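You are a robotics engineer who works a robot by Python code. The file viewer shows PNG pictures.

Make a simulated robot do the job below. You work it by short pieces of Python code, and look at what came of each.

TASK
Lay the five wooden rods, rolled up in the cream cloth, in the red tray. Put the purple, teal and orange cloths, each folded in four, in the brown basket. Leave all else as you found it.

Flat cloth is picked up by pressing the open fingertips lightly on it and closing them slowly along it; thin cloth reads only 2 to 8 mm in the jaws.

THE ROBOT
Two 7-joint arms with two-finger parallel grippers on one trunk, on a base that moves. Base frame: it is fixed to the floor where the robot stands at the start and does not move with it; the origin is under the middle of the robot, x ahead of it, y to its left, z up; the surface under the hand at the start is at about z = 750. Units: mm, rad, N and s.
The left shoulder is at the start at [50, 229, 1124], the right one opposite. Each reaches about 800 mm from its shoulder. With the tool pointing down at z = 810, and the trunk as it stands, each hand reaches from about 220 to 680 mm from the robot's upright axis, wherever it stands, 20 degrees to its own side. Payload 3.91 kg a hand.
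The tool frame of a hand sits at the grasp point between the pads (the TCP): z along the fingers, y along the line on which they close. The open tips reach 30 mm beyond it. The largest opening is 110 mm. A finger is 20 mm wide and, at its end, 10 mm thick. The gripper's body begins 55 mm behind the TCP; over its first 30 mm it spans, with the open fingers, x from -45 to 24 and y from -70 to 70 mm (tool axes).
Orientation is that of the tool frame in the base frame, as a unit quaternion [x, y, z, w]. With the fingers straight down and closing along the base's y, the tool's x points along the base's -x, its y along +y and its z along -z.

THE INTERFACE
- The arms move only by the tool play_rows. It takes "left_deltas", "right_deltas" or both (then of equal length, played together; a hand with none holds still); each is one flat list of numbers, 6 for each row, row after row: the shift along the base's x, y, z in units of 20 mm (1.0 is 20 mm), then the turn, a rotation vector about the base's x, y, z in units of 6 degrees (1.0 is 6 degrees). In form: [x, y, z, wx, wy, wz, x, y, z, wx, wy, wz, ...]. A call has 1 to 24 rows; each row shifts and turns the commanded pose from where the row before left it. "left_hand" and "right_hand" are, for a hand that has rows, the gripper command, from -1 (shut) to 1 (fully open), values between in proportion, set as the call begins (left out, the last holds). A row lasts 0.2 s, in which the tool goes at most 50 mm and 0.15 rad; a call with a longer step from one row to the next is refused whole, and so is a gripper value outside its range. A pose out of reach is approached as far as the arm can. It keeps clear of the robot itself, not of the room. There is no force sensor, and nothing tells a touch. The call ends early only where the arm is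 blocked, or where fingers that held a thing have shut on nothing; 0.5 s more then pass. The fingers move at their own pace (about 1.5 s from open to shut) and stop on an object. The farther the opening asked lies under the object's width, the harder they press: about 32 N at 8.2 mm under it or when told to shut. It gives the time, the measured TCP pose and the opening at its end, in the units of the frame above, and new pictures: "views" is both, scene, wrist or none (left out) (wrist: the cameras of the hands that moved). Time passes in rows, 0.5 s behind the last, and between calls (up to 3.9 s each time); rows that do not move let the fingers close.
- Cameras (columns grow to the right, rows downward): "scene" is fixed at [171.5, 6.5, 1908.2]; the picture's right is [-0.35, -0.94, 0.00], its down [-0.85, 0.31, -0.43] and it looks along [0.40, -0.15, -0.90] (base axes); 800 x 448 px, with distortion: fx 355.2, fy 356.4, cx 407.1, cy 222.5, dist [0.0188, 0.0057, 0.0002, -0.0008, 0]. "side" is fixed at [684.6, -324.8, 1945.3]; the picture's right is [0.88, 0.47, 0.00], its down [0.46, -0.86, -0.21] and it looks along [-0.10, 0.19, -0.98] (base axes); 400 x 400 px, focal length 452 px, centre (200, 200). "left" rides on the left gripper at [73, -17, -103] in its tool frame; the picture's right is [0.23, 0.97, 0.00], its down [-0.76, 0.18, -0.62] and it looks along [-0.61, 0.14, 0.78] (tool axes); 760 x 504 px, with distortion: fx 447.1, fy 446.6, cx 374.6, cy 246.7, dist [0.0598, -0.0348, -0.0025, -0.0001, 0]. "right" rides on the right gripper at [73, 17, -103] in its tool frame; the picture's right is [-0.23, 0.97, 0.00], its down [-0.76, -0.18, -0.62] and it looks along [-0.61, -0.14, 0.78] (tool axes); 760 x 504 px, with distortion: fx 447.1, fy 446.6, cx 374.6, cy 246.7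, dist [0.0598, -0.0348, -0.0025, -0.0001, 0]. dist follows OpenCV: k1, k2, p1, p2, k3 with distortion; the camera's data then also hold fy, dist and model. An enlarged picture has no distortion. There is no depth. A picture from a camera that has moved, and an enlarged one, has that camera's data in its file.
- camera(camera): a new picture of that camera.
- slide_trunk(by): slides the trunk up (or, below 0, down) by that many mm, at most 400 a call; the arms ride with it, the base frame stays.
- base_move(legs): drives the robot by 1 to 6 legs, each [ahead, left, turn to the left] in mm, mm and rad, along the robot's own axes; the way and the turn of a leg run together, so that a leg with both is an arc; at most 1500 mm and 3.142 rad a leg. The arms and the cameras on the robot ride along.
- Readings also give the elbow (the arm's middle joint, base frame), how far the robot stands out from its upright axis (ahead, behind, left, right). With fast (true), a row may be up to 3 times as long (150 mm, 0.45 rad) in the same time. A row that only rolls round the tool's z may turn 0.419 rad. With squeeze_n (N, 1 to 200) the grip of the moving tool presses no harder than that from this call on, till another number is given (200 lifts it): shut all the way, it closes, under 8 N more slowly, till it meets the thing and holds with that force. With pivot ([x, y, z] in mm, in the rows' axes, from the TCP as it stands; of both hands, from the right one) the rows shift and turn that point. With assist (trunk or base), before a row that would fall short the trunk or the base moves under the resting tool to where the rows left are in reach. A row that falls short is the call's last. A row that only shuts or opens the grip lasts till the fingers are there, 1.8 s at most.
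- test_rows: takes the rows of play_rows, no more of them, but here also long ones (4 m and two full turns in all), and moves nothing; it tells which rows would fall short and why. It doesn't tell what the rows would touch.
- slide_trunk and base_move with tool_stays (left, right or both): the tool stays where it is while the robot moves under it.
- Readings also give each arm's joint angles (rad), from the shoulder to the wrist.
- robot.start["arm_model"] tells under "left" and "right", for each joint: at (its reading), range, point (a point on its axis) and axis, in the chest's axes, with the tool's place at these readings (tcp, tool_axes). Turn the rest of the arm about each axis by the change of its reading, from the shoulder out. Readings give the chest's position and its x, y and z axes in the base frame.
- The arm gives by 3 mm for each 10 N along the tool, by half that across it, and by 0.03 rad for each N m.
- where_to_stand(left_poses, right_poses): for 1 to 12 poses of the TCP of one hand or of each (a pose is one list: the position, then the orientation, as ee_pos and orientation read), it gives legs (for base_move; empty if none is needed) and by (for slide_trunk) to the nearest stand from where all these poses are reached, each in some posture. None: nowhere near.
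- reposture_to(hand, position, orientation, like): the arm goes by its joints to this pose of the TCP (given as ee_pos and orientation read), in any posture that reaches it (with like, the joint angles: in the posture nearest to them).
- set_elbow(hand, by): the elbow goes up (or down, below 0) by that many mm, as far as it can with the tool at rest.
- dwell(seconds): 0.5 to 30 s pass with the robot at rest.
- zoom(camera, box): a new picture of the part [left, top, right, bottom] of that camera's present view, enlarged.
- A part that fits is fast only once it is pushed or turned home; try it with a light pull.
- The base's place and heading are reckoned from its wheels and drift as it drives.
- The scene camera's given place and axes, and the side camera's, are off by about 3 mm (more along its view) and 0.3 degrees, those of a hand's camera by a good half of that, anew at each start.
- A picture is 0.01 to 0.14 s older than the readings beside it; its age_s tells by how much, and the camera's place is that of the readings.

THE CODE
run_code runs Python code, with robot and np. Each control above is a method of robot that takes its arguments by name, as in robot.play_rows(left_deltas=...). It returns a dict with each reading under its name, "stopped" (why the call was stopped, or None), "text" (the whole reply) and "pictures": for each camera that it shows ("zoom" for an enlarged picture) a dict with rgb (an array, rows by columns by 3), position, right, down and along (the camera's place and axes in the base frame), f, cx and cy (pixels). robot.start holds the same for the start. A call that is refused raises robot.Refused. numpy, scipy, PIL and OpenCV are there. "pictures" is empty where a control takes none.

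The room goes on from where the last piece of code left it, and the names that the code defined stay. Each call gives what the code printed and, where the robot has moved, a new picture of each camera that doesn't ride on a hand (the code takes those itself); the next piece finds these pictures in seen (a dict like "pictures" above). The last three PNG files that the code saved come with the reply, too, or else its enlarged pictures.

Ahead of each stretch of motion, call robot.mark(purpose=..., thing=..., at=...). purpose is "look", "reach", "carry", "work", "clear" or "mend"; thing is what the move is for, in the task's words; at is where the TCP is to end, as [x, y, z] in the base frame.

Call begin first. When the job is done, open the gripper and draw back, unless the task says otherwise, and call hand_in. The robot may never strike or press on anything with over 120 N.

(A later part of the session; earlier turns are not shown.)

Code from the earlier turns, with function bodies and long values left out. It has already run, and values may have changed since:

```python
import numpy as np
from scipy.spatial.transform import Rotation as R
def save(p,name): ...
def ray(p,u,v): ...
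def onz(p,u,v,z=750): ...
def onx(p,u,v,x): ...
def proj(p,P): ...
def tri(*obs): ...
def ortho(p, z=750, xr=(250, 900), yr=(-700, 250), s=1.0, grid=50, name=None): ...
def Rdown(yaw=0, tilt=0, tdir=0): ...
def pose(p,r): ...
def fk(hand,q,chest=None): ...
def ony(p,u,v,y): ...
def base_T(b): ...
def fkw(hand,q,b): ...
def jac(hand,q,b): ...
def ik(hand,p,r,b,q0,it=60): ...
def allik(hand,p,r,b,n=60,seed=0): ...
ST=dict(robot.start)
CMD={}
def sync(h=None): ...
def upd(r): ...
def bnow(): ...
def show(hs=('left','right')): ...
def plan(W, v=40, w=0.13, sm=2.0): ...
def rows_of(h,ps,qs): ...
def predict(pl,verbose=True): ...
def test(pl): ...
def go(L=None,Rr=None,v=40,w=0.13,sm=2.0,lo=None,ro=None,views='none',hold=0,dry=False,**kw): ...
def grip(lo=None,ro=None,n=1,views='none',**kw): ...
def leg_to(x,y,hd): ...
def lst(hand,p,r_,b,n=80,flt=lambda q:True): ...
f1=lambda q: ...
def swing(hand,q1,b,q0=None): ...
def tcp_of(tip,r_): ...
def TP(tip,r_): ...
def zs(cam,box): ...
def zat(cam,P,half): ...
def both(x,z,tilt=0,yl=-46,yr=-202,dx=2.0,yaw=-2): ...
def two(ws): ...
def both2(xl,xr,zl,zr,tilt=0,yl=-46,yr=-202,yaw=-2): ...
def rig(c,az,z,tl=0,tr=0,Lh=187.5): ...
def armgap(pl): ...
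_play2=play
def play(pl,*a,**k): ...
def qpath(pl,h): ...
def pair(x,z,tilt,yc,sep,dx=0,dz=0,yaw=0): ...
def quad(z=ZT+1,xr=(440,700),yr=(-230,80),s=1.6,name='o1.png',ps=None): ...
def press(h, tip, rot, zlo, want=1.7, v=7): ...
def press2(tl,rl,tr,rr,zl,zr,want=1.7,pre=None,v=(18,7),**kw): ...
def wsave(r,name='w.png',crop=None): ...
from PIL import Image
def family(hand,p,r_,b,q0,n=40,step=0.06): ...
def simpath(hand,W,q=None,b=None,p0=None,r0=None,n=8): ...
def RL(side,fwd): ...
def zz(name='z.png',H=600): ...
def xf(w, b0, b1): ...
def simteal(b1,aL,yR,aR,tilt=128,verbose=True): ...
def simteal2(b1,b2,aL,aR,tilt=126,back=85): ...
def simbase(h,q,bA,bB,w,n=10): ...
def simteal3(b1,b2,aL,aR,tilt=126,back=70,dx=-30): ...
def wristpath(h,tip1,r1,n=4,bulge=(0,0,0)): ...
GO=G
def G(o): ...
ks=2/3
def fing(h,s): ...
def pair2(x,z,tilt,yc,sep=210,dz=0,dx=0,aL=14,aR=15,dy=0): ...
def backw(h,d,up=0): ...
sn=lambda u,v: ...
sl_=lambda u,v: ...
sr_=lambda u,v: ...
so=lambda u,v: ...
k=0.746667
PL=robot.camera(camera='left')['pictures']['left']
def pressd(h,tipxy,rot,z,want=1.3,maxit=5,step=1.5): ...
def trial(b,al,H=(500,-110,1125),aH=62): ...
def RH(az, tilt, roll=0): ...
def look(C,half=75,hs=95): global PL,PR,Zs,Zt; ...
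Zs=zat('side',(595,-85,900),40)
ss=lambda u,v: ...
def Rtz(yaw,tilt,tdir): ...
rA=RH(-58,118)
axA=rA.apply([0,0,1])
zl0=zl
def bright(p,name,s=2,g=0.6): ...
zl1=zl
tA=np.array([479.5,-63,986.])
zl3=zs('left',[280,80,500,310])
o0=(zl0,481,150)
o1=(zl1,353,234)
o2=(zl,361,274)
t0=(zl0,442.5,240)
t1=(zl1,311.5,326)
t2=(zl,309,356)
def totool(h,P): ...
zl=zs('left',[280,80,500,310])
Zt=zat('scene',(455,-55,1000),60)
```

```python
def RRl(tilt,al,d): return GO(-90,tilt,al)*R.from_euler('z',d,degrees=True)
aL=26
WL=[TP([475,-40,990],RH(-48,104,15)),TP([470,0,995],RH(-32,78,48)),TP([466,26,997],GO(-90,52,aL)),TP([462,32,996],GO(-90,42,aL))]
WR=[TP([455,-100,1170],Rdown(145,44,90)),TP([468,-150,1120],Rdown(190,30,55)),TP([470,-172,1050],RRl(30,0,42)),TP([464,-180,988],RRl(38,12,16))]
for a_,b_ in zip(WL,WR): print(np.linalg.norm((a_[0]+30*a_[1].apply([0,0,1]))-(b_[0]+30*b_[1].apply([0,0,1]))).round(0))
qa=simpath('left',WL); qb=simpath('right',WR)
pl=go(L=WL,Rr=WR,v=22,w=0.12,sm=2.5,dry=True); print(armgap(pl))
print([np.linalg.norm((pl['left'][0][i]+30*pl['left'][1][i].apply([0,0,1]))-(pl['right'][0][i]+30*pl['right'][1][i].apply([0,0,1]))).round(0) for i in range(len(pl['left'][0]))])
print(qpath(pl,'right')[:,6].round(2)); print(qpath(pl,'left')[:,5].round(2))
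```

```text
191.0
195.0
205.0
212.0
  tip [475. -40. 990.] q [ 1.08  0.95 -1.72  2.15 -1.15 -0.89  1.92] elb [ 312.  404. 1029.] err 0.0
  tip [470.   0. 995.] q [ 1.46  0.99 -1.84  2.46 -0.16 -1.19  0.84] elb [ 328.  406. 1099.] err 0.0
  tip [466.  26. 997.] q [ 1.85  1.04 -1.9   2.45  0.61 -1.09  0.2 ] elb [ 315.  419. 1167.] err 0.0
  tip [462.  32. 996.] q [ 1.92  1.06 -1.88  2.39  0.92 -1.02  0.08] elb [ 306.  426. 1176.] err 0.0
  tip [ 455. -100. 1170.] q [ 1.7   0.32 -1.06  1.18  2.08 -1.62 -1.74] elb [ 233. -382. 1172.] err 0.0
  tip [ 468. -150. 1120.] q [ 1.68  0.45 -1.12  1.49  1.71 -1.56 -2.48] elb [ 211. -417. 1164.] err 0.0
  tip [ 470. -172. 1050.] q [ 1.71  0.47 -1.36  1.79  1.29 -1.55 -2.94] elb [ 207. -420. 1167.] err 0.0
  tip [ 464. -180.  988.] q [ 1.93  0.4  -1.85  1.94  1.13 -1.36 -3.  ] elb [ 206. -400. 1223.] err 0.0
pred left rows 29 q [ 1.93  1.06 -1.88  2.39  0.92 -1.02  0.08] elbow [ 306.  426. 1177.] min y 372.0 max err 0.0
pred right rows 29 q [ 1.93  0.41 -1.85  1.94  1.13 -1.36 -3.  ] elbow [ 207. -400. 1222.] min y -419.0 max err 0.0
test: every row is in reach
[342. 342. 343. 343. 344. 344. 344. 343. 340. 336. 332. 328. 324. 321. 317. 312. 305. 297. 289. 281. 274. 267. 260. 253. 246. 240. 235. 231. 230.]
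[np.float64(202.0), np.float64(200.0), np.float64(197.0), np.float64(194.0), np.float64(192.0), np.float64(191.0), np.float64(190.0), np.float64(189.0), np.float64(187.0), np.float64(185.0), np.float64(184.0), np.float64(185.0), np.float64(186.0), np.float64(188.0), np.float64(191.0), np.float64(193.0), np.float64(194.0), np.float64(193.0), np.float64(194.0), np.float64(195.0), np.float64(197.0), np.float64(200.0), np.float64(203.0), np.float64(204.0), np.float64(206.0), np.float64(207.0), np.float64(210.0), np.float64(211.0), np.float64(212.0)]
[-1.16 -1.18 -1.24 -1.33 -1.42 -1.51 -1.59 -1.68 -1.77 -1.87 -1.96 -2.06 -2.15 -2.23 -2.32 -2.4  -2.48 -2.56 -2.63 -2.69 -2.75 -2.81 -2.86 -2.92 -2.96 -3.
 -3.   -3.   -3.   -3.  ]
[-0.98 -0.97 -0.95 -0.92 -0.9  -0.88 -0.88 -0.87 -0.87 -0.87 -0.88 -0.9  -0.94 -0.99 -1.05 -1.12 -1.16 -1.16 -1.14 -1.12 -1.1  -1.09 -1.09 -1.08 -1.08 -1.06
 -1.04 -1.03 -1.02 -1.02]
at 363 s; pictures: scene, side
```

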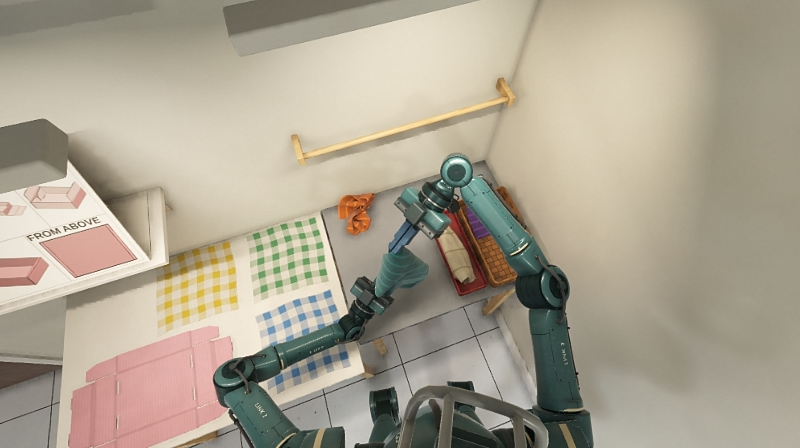

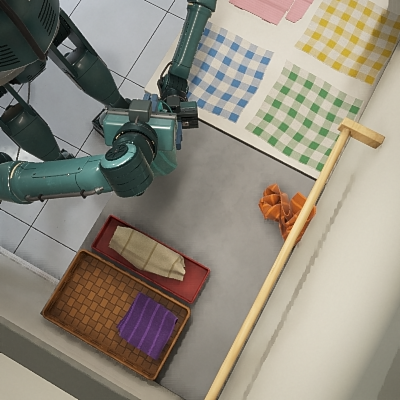

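```python
WL=[TP([484,-42,992],RH(-48,104,15)),TP([484,-2,997],RH(-32,78,48)),TP([480,24,1000],GO(-90,52,aL)),TP([474,30,1000],GO(-90,42,aL))]
WR=[TP([460,-102,1174],Rdown(145,44,90)),TP([478,-154,1122],Rdown(188,30,55)),TP([482,-175,1053],RRl(30,0,51)),TP([476,-182,992],RRl(38,12,27))]
pl=go(L=WL,Rr=WR,v=24,w=0.145,sm=2.5,dry=True); print(qpath(pl,'right')[:,6].round(2).min())
robot.mark(purpose='work',thing='teal cloth (spread it)',at=[456,-70,1018])
r=play(pl,None,None,'none',guard=-484)
show()
look((480,-75,880),60,90)
```

```text
pred left rows 24 q [ 1.97  1.04 -1.92  2.35  0.94 -0.98  0.07] elbow [ 307.  423. 1185.] min y 372.0 max err 0.0
pred right rows 24 q [ 1.7   0.43 -1.6   1.89  1.01 -1.54 -2.95] elbow [ 217. -409. 1162.] min y -416.0 max err 0.0
test: every row is in reach
-2.95
left [ 455.4   43.1 1020.1] err [-0.6 -0.1  0.1] rot err [ 0.2  0.  -0. ] open 1.9 elbow [306.8, 421.8, 1187.0] q [ 2.    1.04 -1.93  2.35  0.96 -0.98  0.07]
right [ 458.6 -174.  1015.5] err [0.7 1.8 0.4] rot err [-0.1  0.2 -0.3] open 2.1 elbow [218.1, -406.1, 1165.9] q [ 1.72  0.42 -1.61  1.88  1.02 -1.54 -2.94]
t 368.0 base [-20.1, 9.5, -0.265] chest [-22.2, 6.1, 1122.4] stopped None
scales [0.7466666666666667, 0.6666666666666666] split at 1071
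at 370 s; pictures: scene, side, w.png, z.png
```

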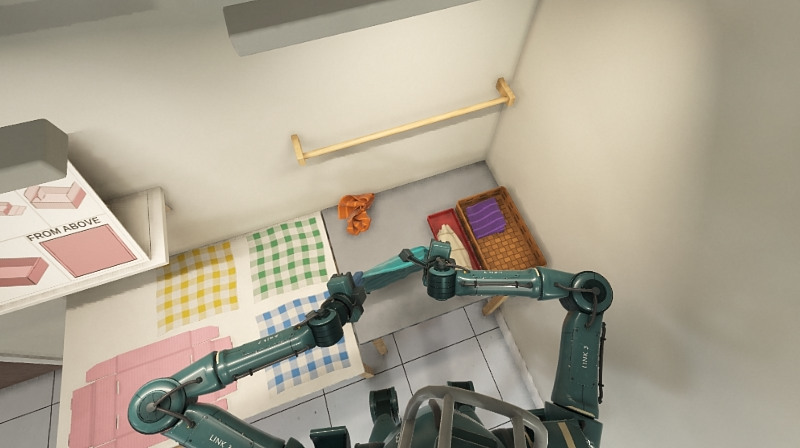

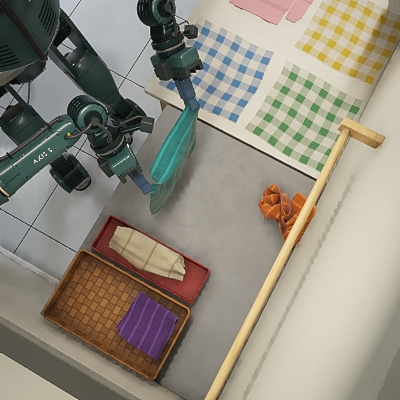

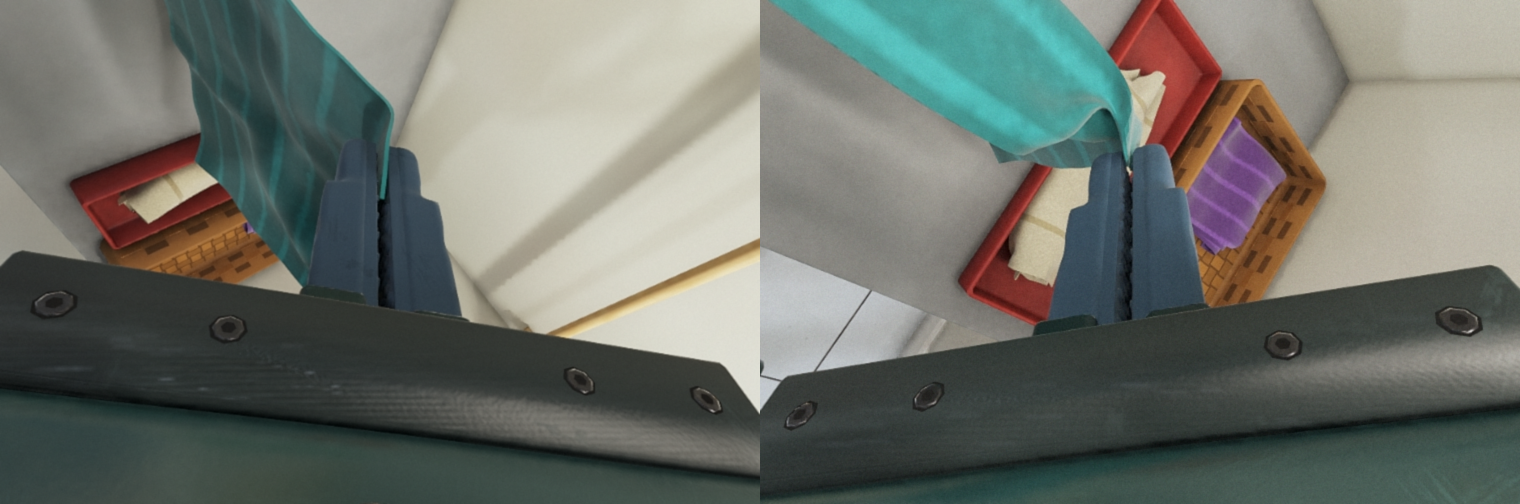

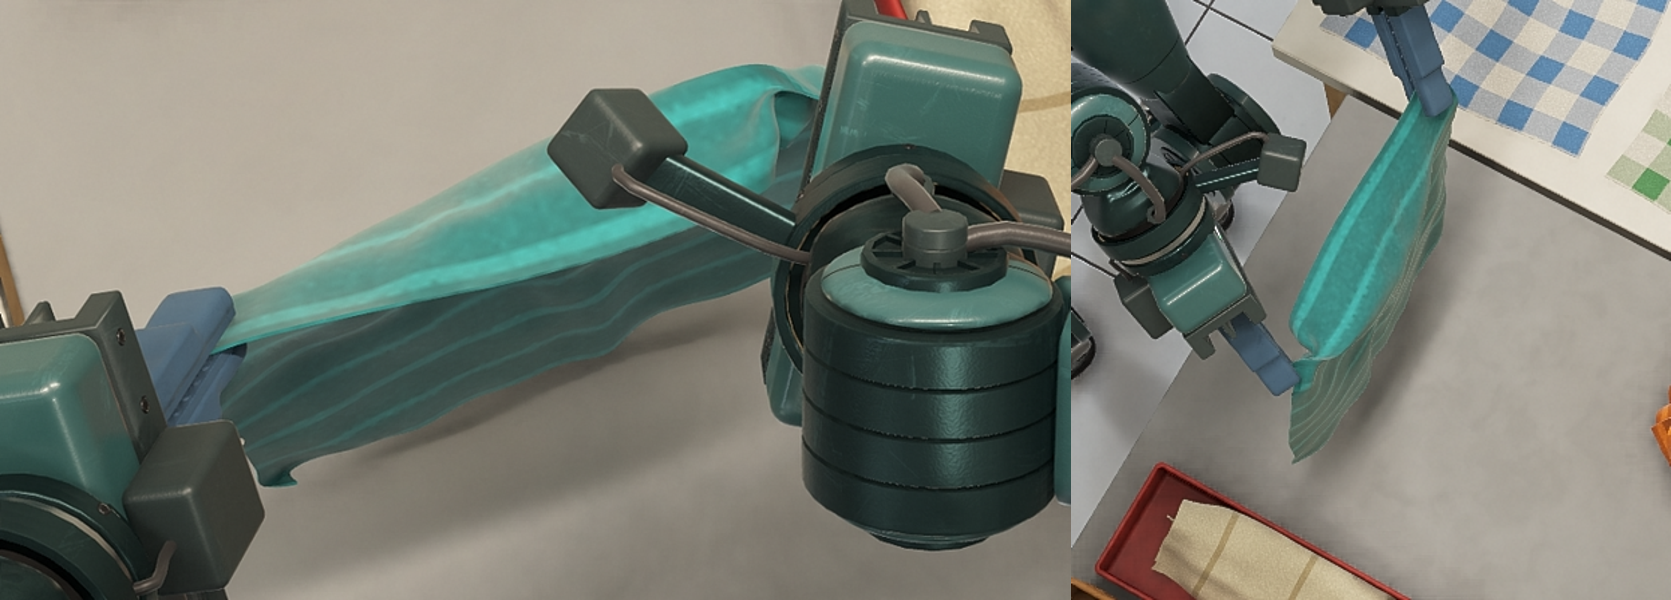

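```python
print('BR',tri((PL,195,163),(Zs,(1294-1071)*ks,463*ks)))
print('BL',[onz(Zt,265*k,486*k,z).round(0) for z in (765,780)],[onz(Zs,(1444-1071)*ks,245*ks,z).round(0) for z in (765,780)])
z1=zs('right',[200,60,420,220]); z2=zs('left',[150,60,420,240])
Image.fromarray(np.hstack([z2['rgb'],z1['rgb']])).save('z.png')
Z3=zat('side',(470,-175,985),22); Image.fromarray(Z3['rgb']).resize((800,800),Image.LANCZOS).save('z2.png')
```

```text
BR (array([ 471.6, -200.7,  811.6]), [3.6, 3.6])
BL [array([485.,  31., 765.]), array([481.,  30., 780.])] [array([485.,  22., 765.]), array([488.,  18., 780.])]
at 370 s; pictures: z.png, z2.png
```

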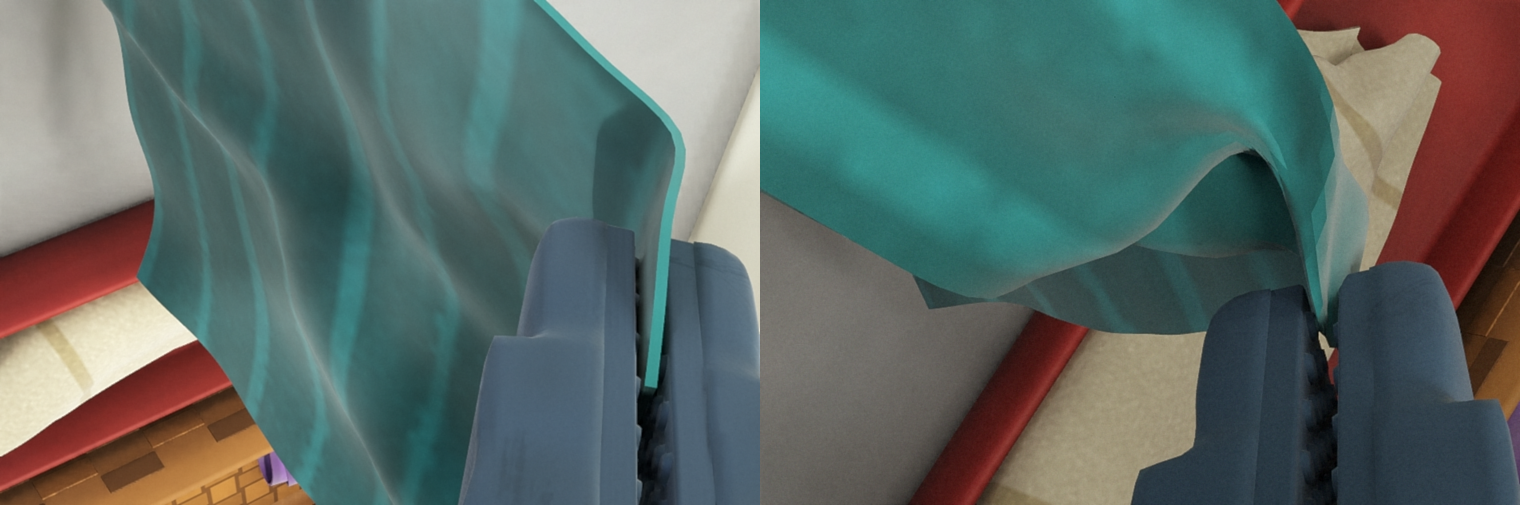

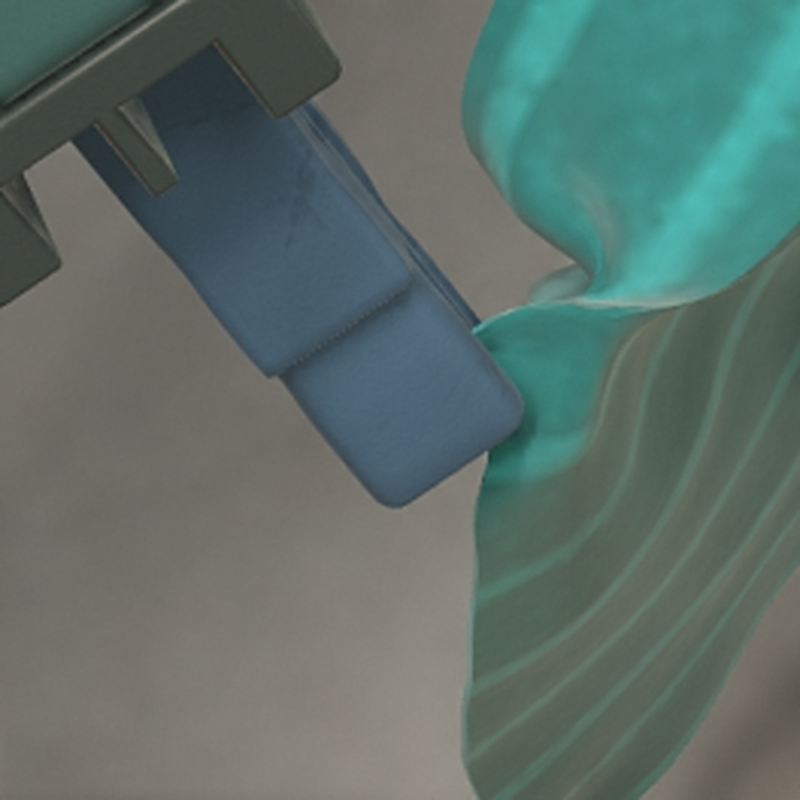

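```python
print('BR',tri((z2,138,277),(z1,928-760,307)))
for z in (765,775,785): print(z,'bottom edge by left cam',[onz(PL,u,v,z).round(0).tolist() for u,v in [(168,5),(176,45),(190,65),(197,110),(200,130)]])
for z in (765,780,795,810): print(z,'by scene',[onz(Zt,u*k,v*k,z).round(0).tolist() for u,v in [(265,486),(297,484),(310,460),(450,402),(600,355),(770,283)]])
```

```text
BR (array([ 474.9, -209.5,  804.5]), [0.2, 0.2])
765 bottom edge by left cam [[492.0, -90.0, 765.0], [491.0, -123.0, 765.0], [498.0, -145.0, 765.0], [495.0, -197.0, 765.0], [494.0, -224.0, 765.0]]
775 bottom edge by left cam [[489.0, -81.0, 775.0], [488.0, -113.0, 775.0], [495.0, -135.0, 775.0], [492.0, -185.0, 775.0], [491.0, -211.0, 775.0]]
785 bottom edge by left cam [[486.0, -73.0, 785.0], [485.0, -104.0, 785.0], [491.0, -125.0, 785.0], [489.0, -173.0, 785.0], [488.0, -198.0, 785.0]]
765 by scene [[485.0, 31.0, 765.0], [482.0, 20.0, 765.0], [489.0, 12.0, 765.0], [491.0, -43.0, 765.0], [489.0, -101.0, 765.0], [493.0, -170.0, 765.0]]
780 by scene [[481.0, 30.0, 780.0], [478.0, 19.0, 780.0], [484.0, 12.0, 780.0], [487.0, -42.0, 780.0], [485.0, -99.0, 780.0], [489.0, -167.0, 780.0]]
795 by scene [[477.0, 30.0, 795.0], [474.0, 19.0, 795.0], [480.0, 12.0, 795.0], [483.0, -41.0, 795.0], [481.0, -98.0, 795.0], [485.0, -165.0, 795.0]]
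810 by scene [[473.0, 30.0, 810.0], [469.0, 19.0, 810.0], [476.0, 12.0, 810.0], [479.0, -41.0, 810.0], [476.0, -96.0, 810.0], [480.0, -163.0, 810.0]]
at 370 s; pictures: none, as the robot has not moved
```

```python
WL1=[TP([505,15,1085],RH(-18,48,125)),TP([540,-20,1160],RH(-8,54,160))]
WR1=[TP([484,-165,992],RRl(40,8,50)),TP([495,-125,1000],RRl(45,0,80))]
qa=simpath('left',WL1); qb=simpath('right',WR1)
WL2=[TP([550,-35,1178],RH(-3,55,172)),TP([555,-45,1185],RH(0,55,180)),TP([555,-45,1185],RH(0,55,180))]
WR2=[TP([450,-150,1010],RH(5,55,230)),TP([430,-130,965],RH(12,80,320)),TP([420,-95,925],RH(15,105,360))]
simpath('left',WL2,q=qa,p0=WL1[-1][0],r0=WL1[-1][1]); simpath('right',WR2,q=qb,p0=WR1[-1][0],r0=WR1[-1][1])
print(((RH(0,45,170)).inv()*RRl(45,0,80)).magnitude())
```

```text
tip [ 505.   15. 1085.] q [ 2.28  0.77 -1.96  2.16  1.21 -1.19 -0.74] elb [ 316.  362. 1270.] err 0.0
  tip [ 540.  -20. 1160.] q [ 2.38  0.53 -1.97  1.9   1.29 -1.28 -1.26] elb [ 311.  299. 1318.] err 0.0
  tip [ 484. -165.  992.] q [ 1.64  0.42 -1.53  1.89  0.95 -1.51 -2.57] elb [ 220. -408. 1144.] err 0.0
  tip [ 495. -125. 1000.] q [ 1.52  0.39 -1.41  1.9   0.83 -1.45 -2.08] elb [ 226. -400. 1110.] err 0.0
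  tip [ 550.  -35. 1178.] q [ 2.4   0.42 -1.98  1.78  1.33 -1.32 -1.44] elb [ 309.  267. 1331.] err 0.0
  tip [ 555.  -45. 1185.] q [ 2.4   0.35 -1.98  1.7   1.36 -1.35 -1.56] elb [ 308.  247. 1336.] err 0.0
  tip [ 555.  -45. 1185.] q [ 2.4   0.35 -1.98  1.7   1.36 -1.35 -1.56] elb [ 308.  247. 1336.] err 0.0
  tip [ 450. -150. 1010.] q [ 1.23  0.55 -1.18  2.21  0.57 -1.51 -1.17] elb [ 182. -436. 1038.] err 0.0
  tip [ 430. -130.  965.] q [ 0.36  0.45 -0.83  2.31 -0.18 -0.98  0.02] elb [  45. -375.  860.] err 0.0
  tip [420. -95. 925.] q [-0.18  0.06 -0.52  2.   -0.52  0.02  0.48] elb [ -71. -225.  814.] err 0.0
4.480433436982371e-16
at 370 s; pictures: none, as the robot has not moved
```

```python
WL1=[TP([515,5,1085],RH(-16,48,125)),TP([555,-50,1160],RH(-4,54,160))]
WR1=[TP([490,-170,992],RRl(40,8,50)),TP([505,-150,1000],RRl(45,0,80))]
qa=simpath('left',WL1); qb=simpath('right',WR1)
WL2=[TP([572,-80,1178],RH(4,55,172)),TP([582,-100,1185],RH(10,55,180)),TP([582,-100,1185],RH(10,55,180))]
for az in (20,30,40):
    rB=RH(az,110,360); ax_=rB.apply([0,0,1]); tB=np.array([545,-112,972.])
    WR2=[TP([470,-185,1005],RH(az*.4,55,225)),TP([462,-180,975],RH(az*.8,82,305)),TP(tB-95*ax_,rB)]
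    print(az); simpath('right',WR2+[TP(tB,rB)],q=qb,p0=WR1[-1][0],r0=WR1[-1][1])
simpath('left',WL2,q=qa,p0=WL1[-1][0],r0=WL1[-1][1])
```

```text
tip [ 515.    5. 1085.] q [ 2.26  0.71 -1.96  2.11  1.21 -1.2  -0.71] elb [ 322.  346. 1274.] err 0.0
  tip [ 555.  -50. 1160.] q [ 2.34  0.39 -1.97  1.76  1.3  -1.31 -1.22] elb [ 319.  255. 1322.] err 0.0
  tip [ 490. -170.  992.] q [ 1.64  0.43 -1.53  1.87  0.95 -1.5  -2.59] elb [ 219. -409. 1143.] err 0.0
  tip [ 505. -150. 1000.] q [ 1.52  0.45 -1.4   1.88  0.85 -1.4  -2.14] elb [ 215. -415. 1110.] err 0.0
20
  tip [ 470. -185. 1005.] q [ 1.23  0.68 -1.17  2.15  0.65 -1.31 -1.37] elb [ 154. -464. 1046.] err 0.0
  tip [ 462. -180.  975.] q [ 0.42  0.61 -0.71  2.21  0.08 -0.74 -0.3 ] elb [  41. -420.  890.] err 0.0
  tip [ 461. -143.  940.] q [ 0.07  0.27 -0.54  1.86  0.21  0.15  0.07] elb [ -16. -307.  823.] err 0.0
  tip [ 545. -112.  972.] q [ 0.32  0.1  -0.58  1.63  0.2   0.08  0.06] elb [  72. -277.  834.] err 0.0
30
  tip [ 470. -185. 1005.] q [ 1.23  0.71 -1.16  2.15  0.71 -1.24 -1.45] elb [ 146. -470. 1047.] err 0.0
  tip [ 462. -180.  975.] q [ 0.44  0.68 -0.68  2.17  0.37 -0.59 -0.49] elb [  36. -438.  905.] err 0.0
  tip [ 468. -157.  940.] q [ 0.36  0.59 -0.86  1.79  0.76  0.35 -0.12] elb [  28. -410.  878.] err 0.0
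  tip [ 545. -112.  972.] q [ 0.56  0.36 -0.88  1.58  0.77  0.24 -0.13] elb [ 105. -363.  879.] err 0.0
40
  tip [ 470. -185. 1005.] q [ 1.22  0.74 -1.15  2.13  0.77 -1.16 -1.53] elb [ 138. -476. 1048.] err 0.0
  tip [ 462. -180.  975.] q [ 0.52  0.77 -0.73  2.1   0.72 -0.45 -0.73] elb [  38. -461.  930.] err 0.0
  tip [ 477. -169.  940.] q [ 0.93  0.77 -1.55  1.66  1.09  0.72 -0.03] elb [  99. -471.  982.] err 0.0
  tip [ 545. -112.  972.] q [ 1.01  0.53 -1.49  1.48  1.16  0.59 -0.05] elb [ 159. -424.  977.] err 0.0
  tip [ 572.  -80. 1178.] q [ 2.33  0.2  -1.98  1.51  1.36 -1.39 -1.4 ] elb [ 317.  197. 1328.] err 0.0
  tip [ 582. -100. 1185.] q [ 2.3   0.06 -1.99  1.32  1.4  -1.45 -1.55] elb [ 314.  155. 1324.] err 0.0
  tip [ 582. -100. 1185.] q [ 2.3   0.06 -1.99  1.32  1.4  -1.45 -1.55] elb [ 314.  155. 1324.] err 0.0
at 370 s; pictures: none, as the robot has not moved
```

```python
for az in (-5,10,25):
    rB=RH(az,114,360); ax_=rB.apply([0,0,1]); tB=np.array([545,-105,972.])
    WR2=[TP([480,-190,1010],RH(-14,62,225)),TP([480,-175,985],RH(-15,98,305)),TP(tB-90*ax_+[0,0,8],rB)]
    print(az); simpath('right',WR2+[TP(tB,rB)],q=qb,p0=WR1[-1][0],r0=WR1[-1][1])
```

```text
-5
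  tip [ 480. -190. 1010.] q [ 1.24  0.47 -1.26  2.11  0.29 -1.68 -1.04] elb [ 197. -418. 1035.] err 0.0
  tip [ 480. -175.  985.] q [ 0.62  0.37 -1.17  2.   -0.9  -1.29  0.36] elb [ 113. -366.  886.] err 0.0
  tip [463. -98. 943.] q [ 0.45  0.26 -1.24  1.73 -1.5  -1.08  1.73] elb [  86. -324.  852.] err 0.0
  tip [ 545. -105.  972.] q [ 0.62  0.16 -1.16  1.52 -1.4  -0.97  1.78] elb [ 139. -306.  876.] err 0.0
10
  tip [ 480. -190. 1010.] q [ 1.24  0.47 -1.26  2.11  0.29 -1.68 -1.04] elb [ 197. -418. 1035.] err 0.0
  tip [ 480. -175.  985.] q [ 0.62  0.37 -1.17  2.   -0.9  -1.29  0.36] elb [ 113. -366.  886.] err 0.0
  tip [ 464. -119.  943.] q [ 0.45  0.45 -1.16  1.81 -1.58 -0.79  2.01] elb [  64. -376.  867.] err 0.0
  tip [ 545. -105.  972.] q [ 0.62  0.29 -1.11  1.58 -1.51 -0.69  2.03] elb [ 125. -343.  881.] err 0.0
25
  tip [ 480. -190. 1010.] q [ 1.24  0.47 -1.26  2.11  0.29 -1.68 -1.04] elb [ 197. -418. 1035.] err 0.0
  tip [ 480. -175.  985.] q [ 0.62  0.37 -1.17  2.   -0.9  -1.29  0.36] elb [ 113. -366.  886.] err 0.0
  tip [ 470. -140.  943.] q [ 0.51  0.59 -1.12  1.76 -1.91 -0.58  2.56] elb [  60. -416.  893.] err 0.0
  tip [ 545. -105.  972.] q [ 0.66  0.38 -1.1   1.55 -1.86 -0.49  2.56] elb [ 124. -372.  896.] err 0.0
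at 370 s; pictures: none, as the robot has not moved
```

```python
show()
import inspect
zz()
```

```text
left [ 455.4   43.1 1020.1] err [-0.6 -0.1  0.1] rot err [ 0.2  0.  -0. ] open 1.9 elbow [306.8, 421.8, 1187.0] q [ 2.    1.04 -1.93  2.35  0.96 -0.98  0.07]
right [ 458.6 -174.  1015.5] err [0.7 1.8 0.4] rot err [-0.1  0.2 -0.3] open 2.1 elbow [218.1, -406.1, 1165.9] q [ 1.72  0.42 -1.61  1.88  1.02 -1.54 -2.94]
t 368.0 base [-20.1, 9.5, -0.265] chest [-22.2, 6.1, 1122.4] stopped None
scales [0.7466666666666667, 0.6666666666666666] split at 1071
at 370 s; pictures: z.png
```

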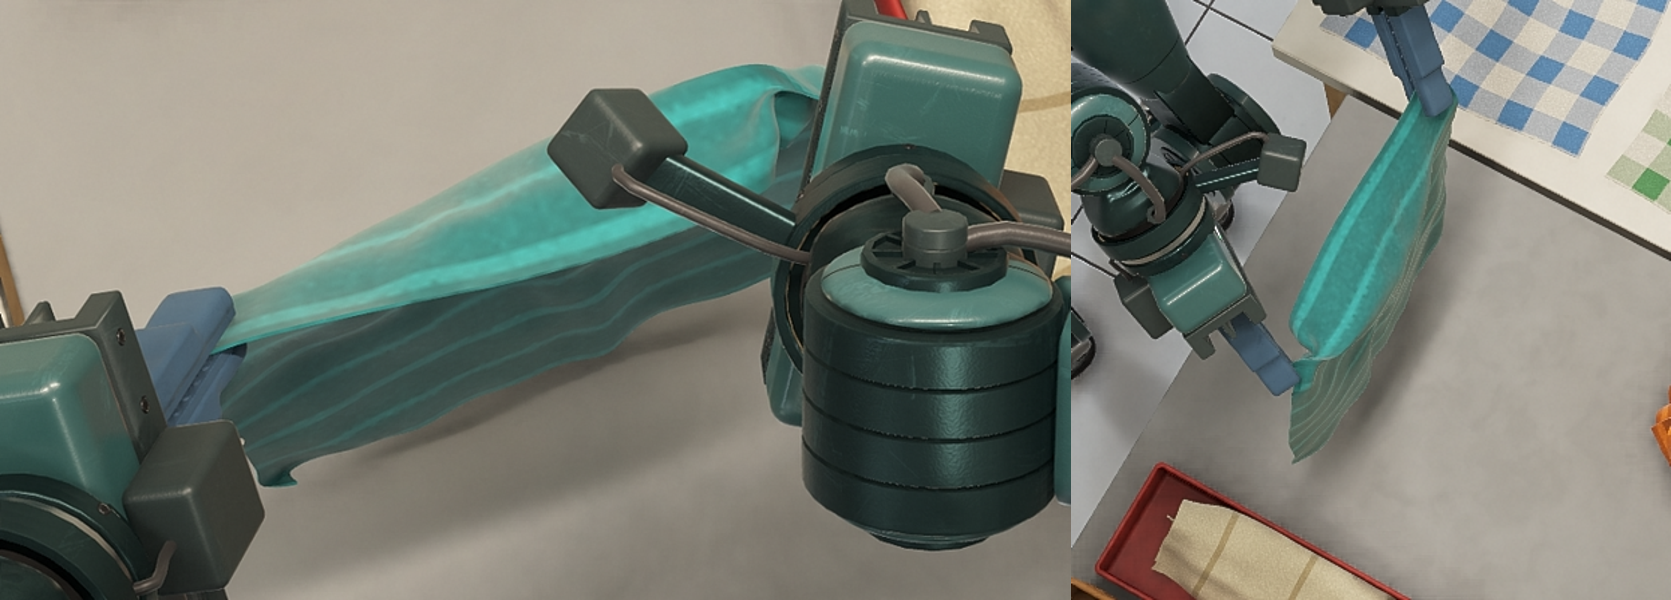

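```python
look([480,-80,900],half=90,hs=130)
print(WL1,WR1)
pl=go(L=WL1,Rr=WR1,dry=True)
```

```text
scales [0.7466666666666667, 0.6666666666666666] split at 1071
[(array([ 493.57,   11.15, 1105.07]), Rotation.from_matrix(array([[ 0.59,  0.37,  0.71],
                            [ 0.68, -0.7 , -0.2 ],
                            [ 0.43,  0.61, -0.67]]))), (array([ 530.79,  -48.31, 1177.63]), Rotation.from_matrix(array([[ 0.57,  0.13,  0.81],
                            [ 0.3 , -0.95, -0.06],
                            [ 0.76,  0.28, -0.59]])))] [(array([ 470.9 , -165.82, 1014.76]), Rotation.from_matrix(array([[ 0.64,  0.42,  0.64],
                            [ 0.64, -0.76, -0.14],
                            [ 0.42,  0.49, -0.76]]))), (array([ 483.79, -150.  , 1021.21]), Rotation.from_matrix(array([[ 0.7 ,  0.12,  0.71],
                            [ 0.17, -0.98,  0.  ],
                            [ 0.7 ,  0.12, -0.71]])))]
pred left rows 13 q [ 2.35  0.39 -1.97  1.76  1.3  -1.31 -1.22] elbow [ 319.  255. 1323.] min y 255.0 max err 0.0
pred right rows 13 q [ 1.52  0.45 -1.4   1.88  0.85 -1.4  -2.14] elbow [ 215. -415. 1110.] min y -415.0 max err 0.0
test: every row is in reach
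at 370 s; pictures: scene, side, w.png, z.png
```

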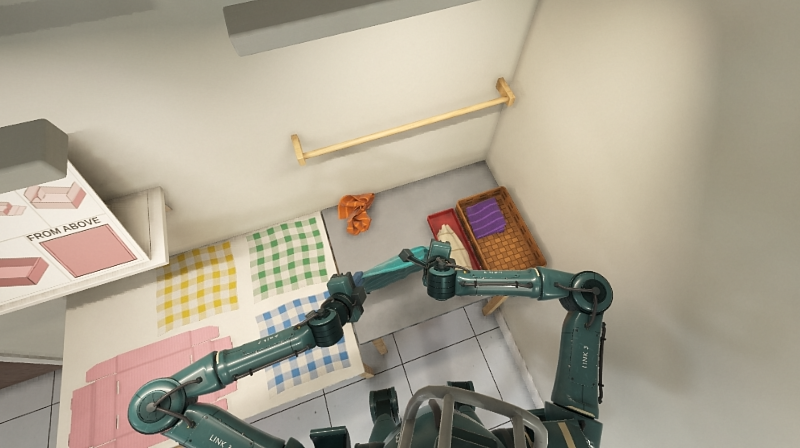

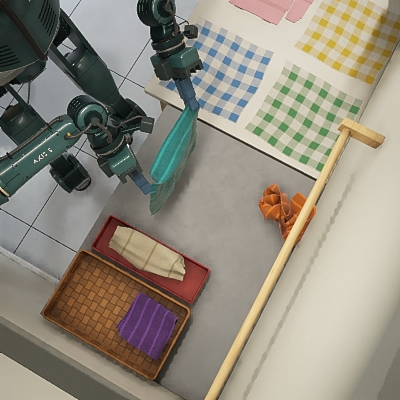

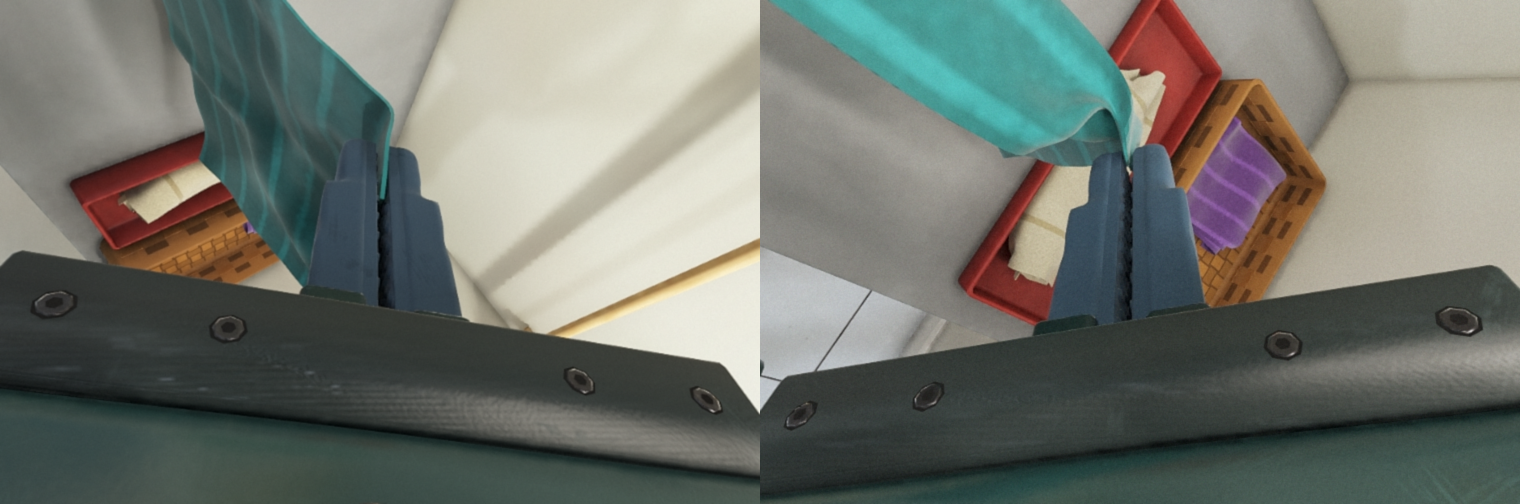

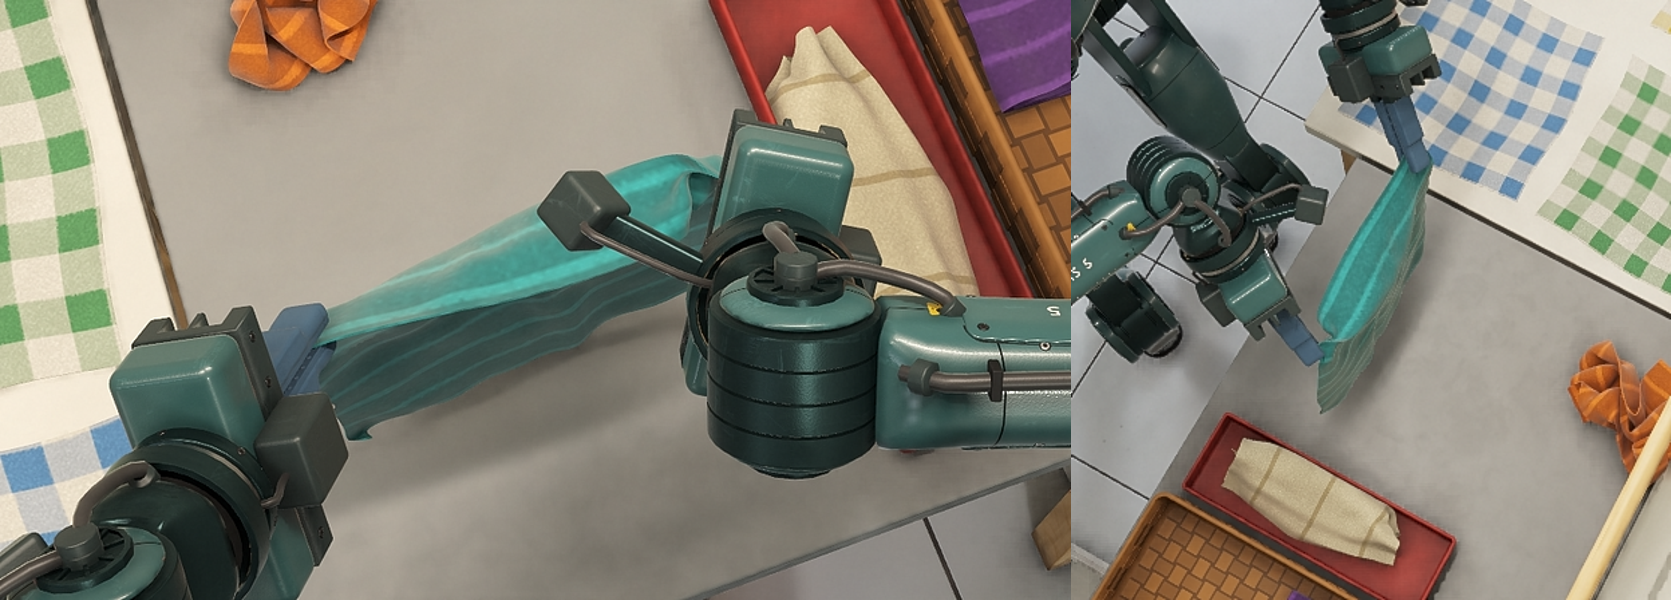

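```python
robot.mark(purpose='mend',thing='teal cloth',at=[555,-50,1160])
r=go(L=WL1,Rr=WR1,v=40,w=0.14,sm=1.5)
r=grip(ro=30)
WL2=[TP([572,-80,1178],RH(4,55,172)),TP([582,-100,1185],RH(10,55,180)),TP([582,-100,1185],RH(10,55,180))]
WR2=[TP([480,-190,1010],RH(-14,62,225)),TP([480,-175,985],RH(-15,98,305)),TP([463,-112,943],RH(0,114,360))]
print(CMD['right'][1].as_matrix().round(2))
print(RRl(45,0,80).as_matrix().round(2), RH(0,45,170).as_matrix().round(2))
pl=go(L=WL2,Rr=WR2,dry=True)
look([560,-90,1000],half=90,hs=130)
```

```text
[[ 0.7   0.12  0.71]
 [ 0.17 -0.98  0.  ]
 [ 0.7   0.12 -0.71]]
[[ 0.7   0.12  0.71]
 [ 0.17 -0.98  0.  ]
 [ 0.7   0.12 -0.71]] [[ 0.7   0.12  0.71]
 [ 0.17 -0.98  0.  ]
 [ 0.7   0.12 -0.71]]
pred left rows 31 q [ 2.3   0.07 -2.    1.32  1.4  -1.45 -1.54] elbow [ 314.  155. 1325.] min y 155.0 max err 0.0
pred right rows 31 q [ 0.45  0.35 -1.21  1.77 -1.51 -0.98  1.82] elbow [  76. -348.  858.] min y -426.0 max err 0.0
test: every row is in reach
scales [0.7466666666666667, 0.6666666666666666] split at 1071
at 375 s; pictures: scene, side, w.png, z.png
```

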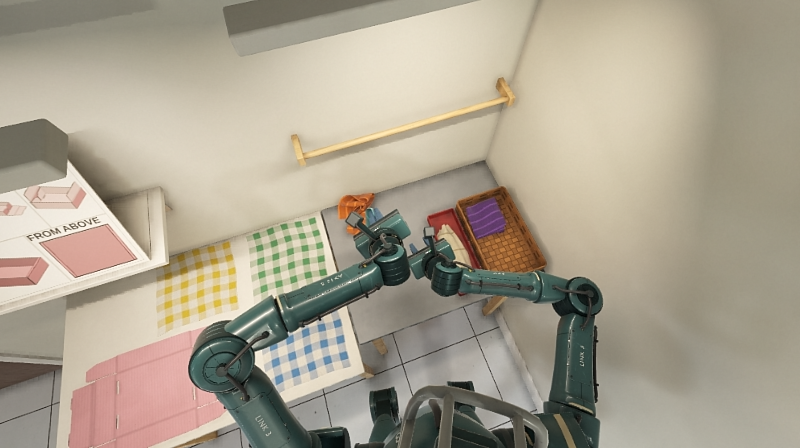

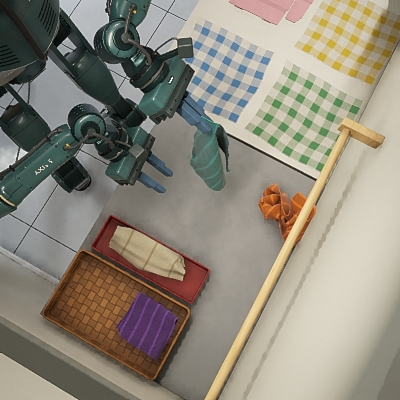

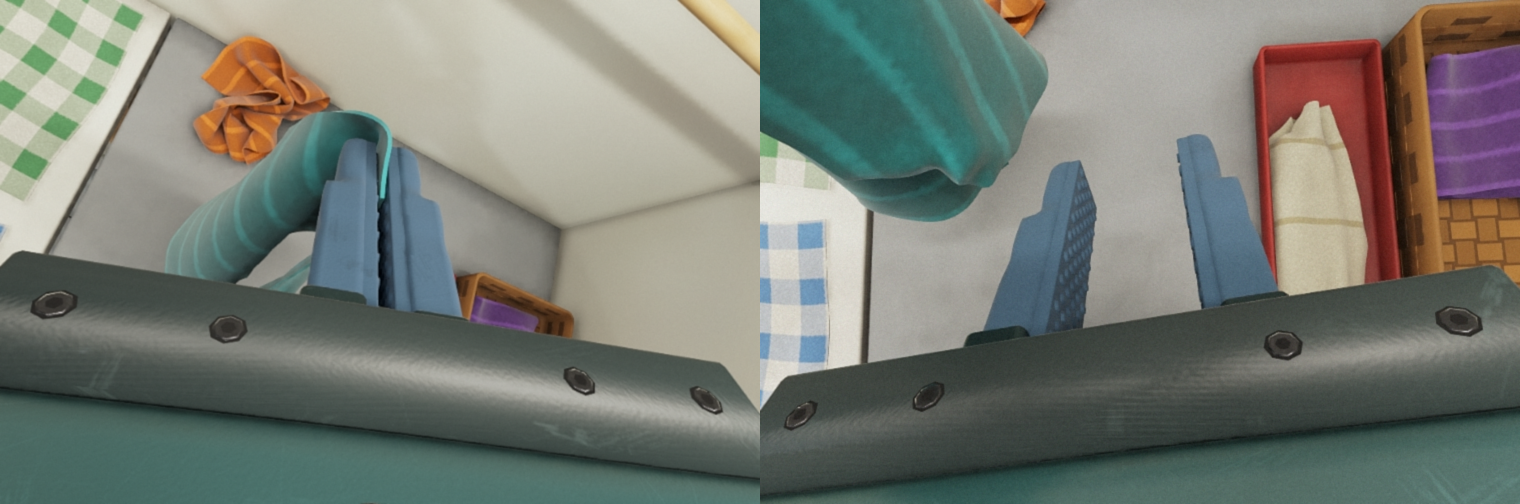

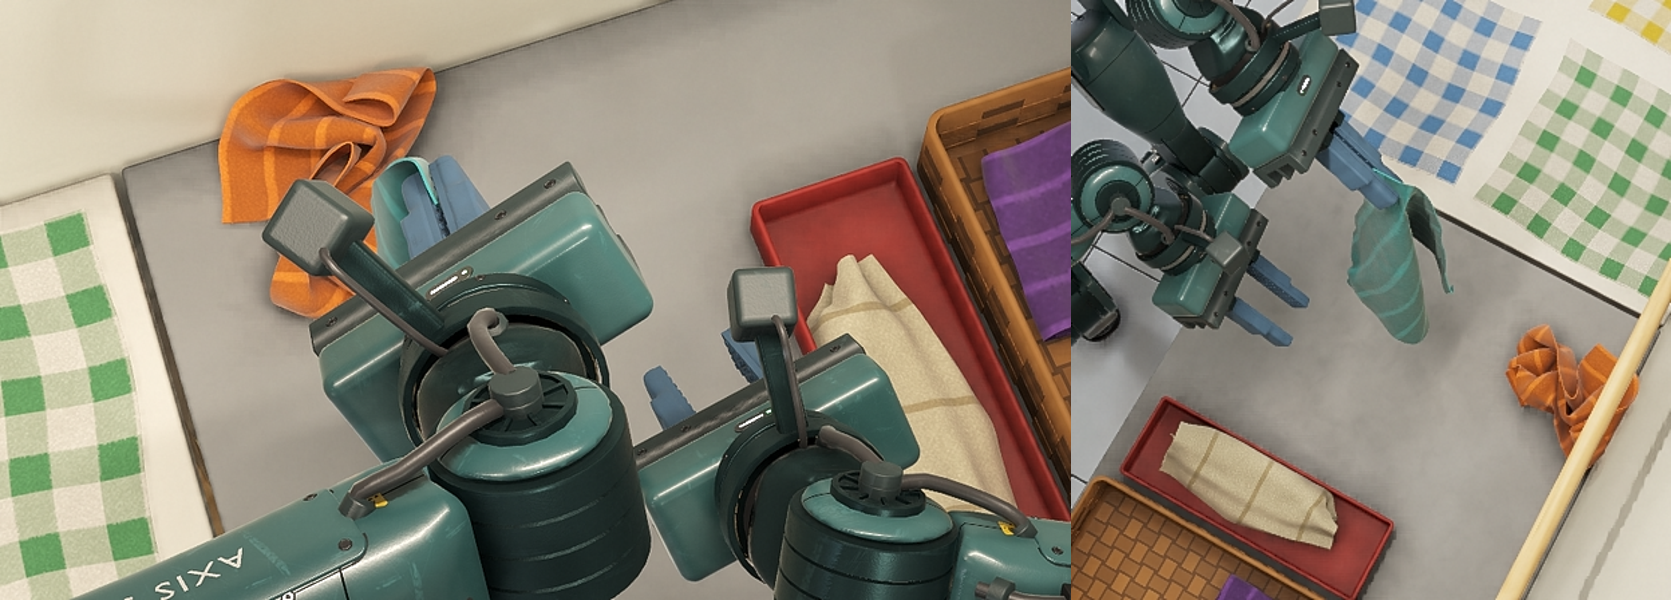

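```python
show()
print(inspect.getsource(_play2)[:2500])
Zs=zs('side',[160,100,270,210]); 
PR=robot.camera(camera='right')['pictures']['right']
Image.fromarray(Zs['rgb']).save('z.png'); print(Zs['rgb'].shape)
```

```text
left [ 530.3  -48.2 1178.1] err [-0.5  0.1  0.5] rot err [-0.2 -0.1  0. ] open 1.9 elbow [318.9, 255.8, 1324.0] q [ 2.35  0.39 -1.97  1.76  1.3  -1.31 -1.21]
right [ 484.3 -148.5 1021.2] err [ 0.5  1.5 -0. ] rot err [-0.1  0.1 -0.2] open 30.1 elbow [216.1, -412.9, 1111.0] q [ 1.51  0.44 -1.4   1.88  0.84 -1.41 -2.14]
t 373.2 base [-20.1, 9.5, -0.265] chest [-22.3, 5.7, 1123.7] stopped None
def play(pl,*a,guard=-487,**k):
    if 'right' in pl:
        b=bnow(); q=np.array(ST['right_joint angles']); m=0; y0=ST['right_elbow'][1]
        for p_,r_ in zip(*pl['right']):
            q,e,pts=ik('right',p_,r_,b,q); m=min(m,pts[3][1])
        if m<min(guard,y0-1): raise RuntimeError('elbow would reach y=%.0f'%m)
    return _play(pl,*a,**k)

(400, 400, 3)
at 377 s; pictures: z.png
```

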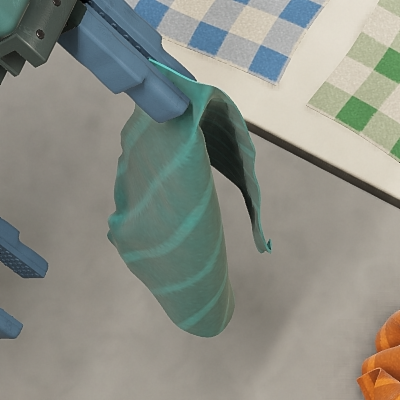

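```python
Zr=zs('right',[120,90,320,240])
Image.fromarray(np.hstack([np.array(Image.fromarray(Zr['rgb']).resize((int(Zr['rgb'].shape[1]*600/Zr['rgb'].shape[0]),600))),np.array(Image.fromarray(Zs['rgb']).resize((600,600)))])).save('z.png'); print(Zr['rgb'].shape)
print(tri((PR,225,185),(Zs,110,235)))
print(tri((PR,285,70),(Zs,215,335)))
```

```text
(505, 760, 3)
(array([520.9, -70.5, 934.1]), [4.3, 4.3])
(array([606.1, -88.1, 884.6]), [6.6, 6.6])
at 377 s; pictures: z.png
```

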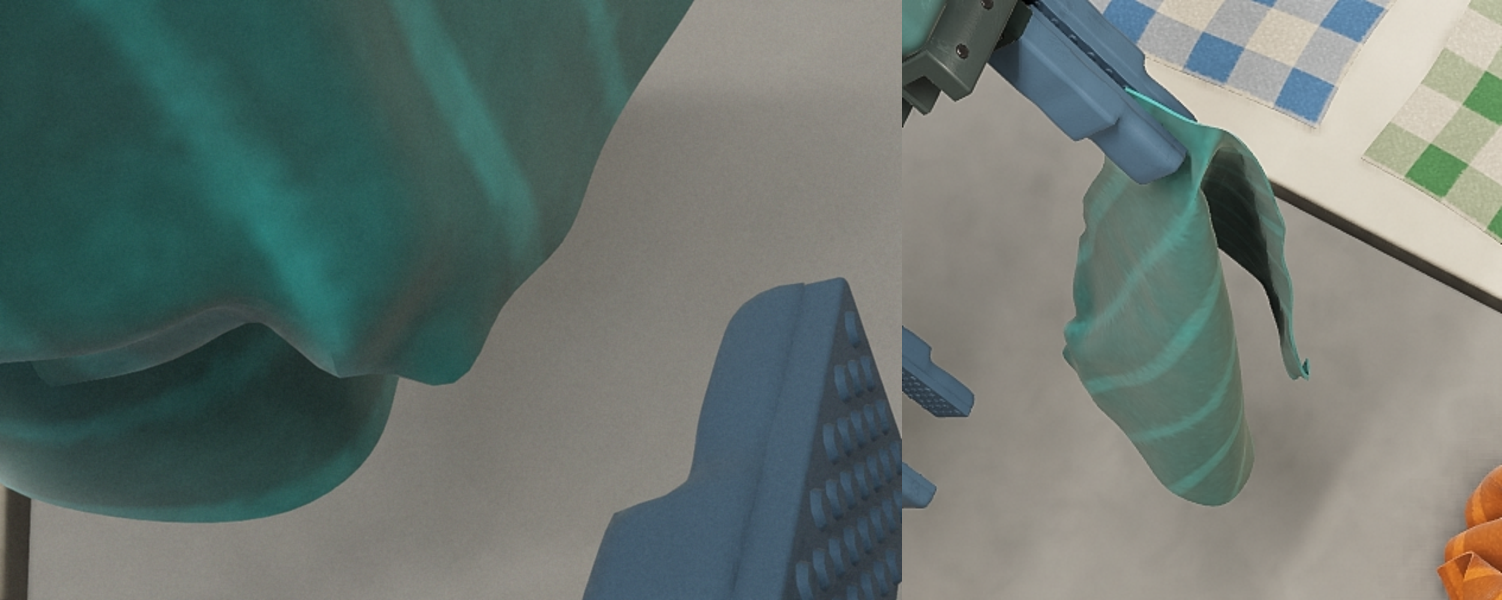

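```python
for uv in [(115,180),(112,200),(120,160)]: print(uv,tri((PR,129,174),(Zs,*uv)))
WL2=[TP([565,-45,1175],RH(15,53,170)),TP([578,-48,1185],RH(40,50,180)),TP([580,-50,1185],RH(48,50,180))]
WR2=[TP([480,-190,1010],RH(-14,62,225)),TP([480,-175,985],RH(-15,98,305)),TP([463,-88,940],RH(0,114,360))]
pl=go(L=WL2,Rr=WR2,dry=True)
simpath('left',WL2); simpath('right',WR2)
```

```text
(115, 180) (array([514.7, -48.2, 975.6]), [4.4, 4.4])
(112, 200) (array([516.4, -55.8, 978.3]), [1.6, 1.6])
(120, 160) (array([513.7, -39.7, 971.8]), [10.5, 10.5])
pred left rows 31 q [ 2.18 -0.18 -2.09  0.75  1.56 -1.87 -1.41] elbow [ 310.   78. 1289.] min y 78.0 max err 0.0
pred right rows 31 q [ 0.46  0.28 -1.24  1.73 -1.52 -1.01  1.8 ] elbow [  84. -331.  855.] min y -426.0 max err 0.0
test: every row is in reach
  tip [ 565.  -45. 1175.] q [ 2.35  0.2  -2.    1.51  1.42 -1.52 -1.27] elb [ 314.  198. 1333.] err 0.0
  tip [ 578.  -48. 1185.] q [ 2.24 -0.08 -2.06  0.98  1.55 -1.78 -1.4 ] elb [ 312.  111. 1308.] err 0.0
  tip [ 580.  -50. 1185.] q [ 2.18 -0.18 -2.09  0.75  1.56 -1.87 -1.41] elb [ 310.   78. 1289.] err 0.0
  tip [ 480. -190. 1010.] q [ 1.23  0.47 -1.26  2.11  0.29 -1.68 -1.04] elb [ 197. -417. 1035.] err 0.0
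  tip [ 480. -175.  985.] q [ 0.61  0.37 -1.16  2.   -0.9  -1.29  0.36] elb [ 113. -366.  886.] err 0.0
  tip [463. -88. 940.] q [ 0.46  0.28 -1.24  1.73 -1.52 -1.01  1.8 ] elb [  84. -330.  854.] err 0.0
at 377 s; pictures: scene, side
```

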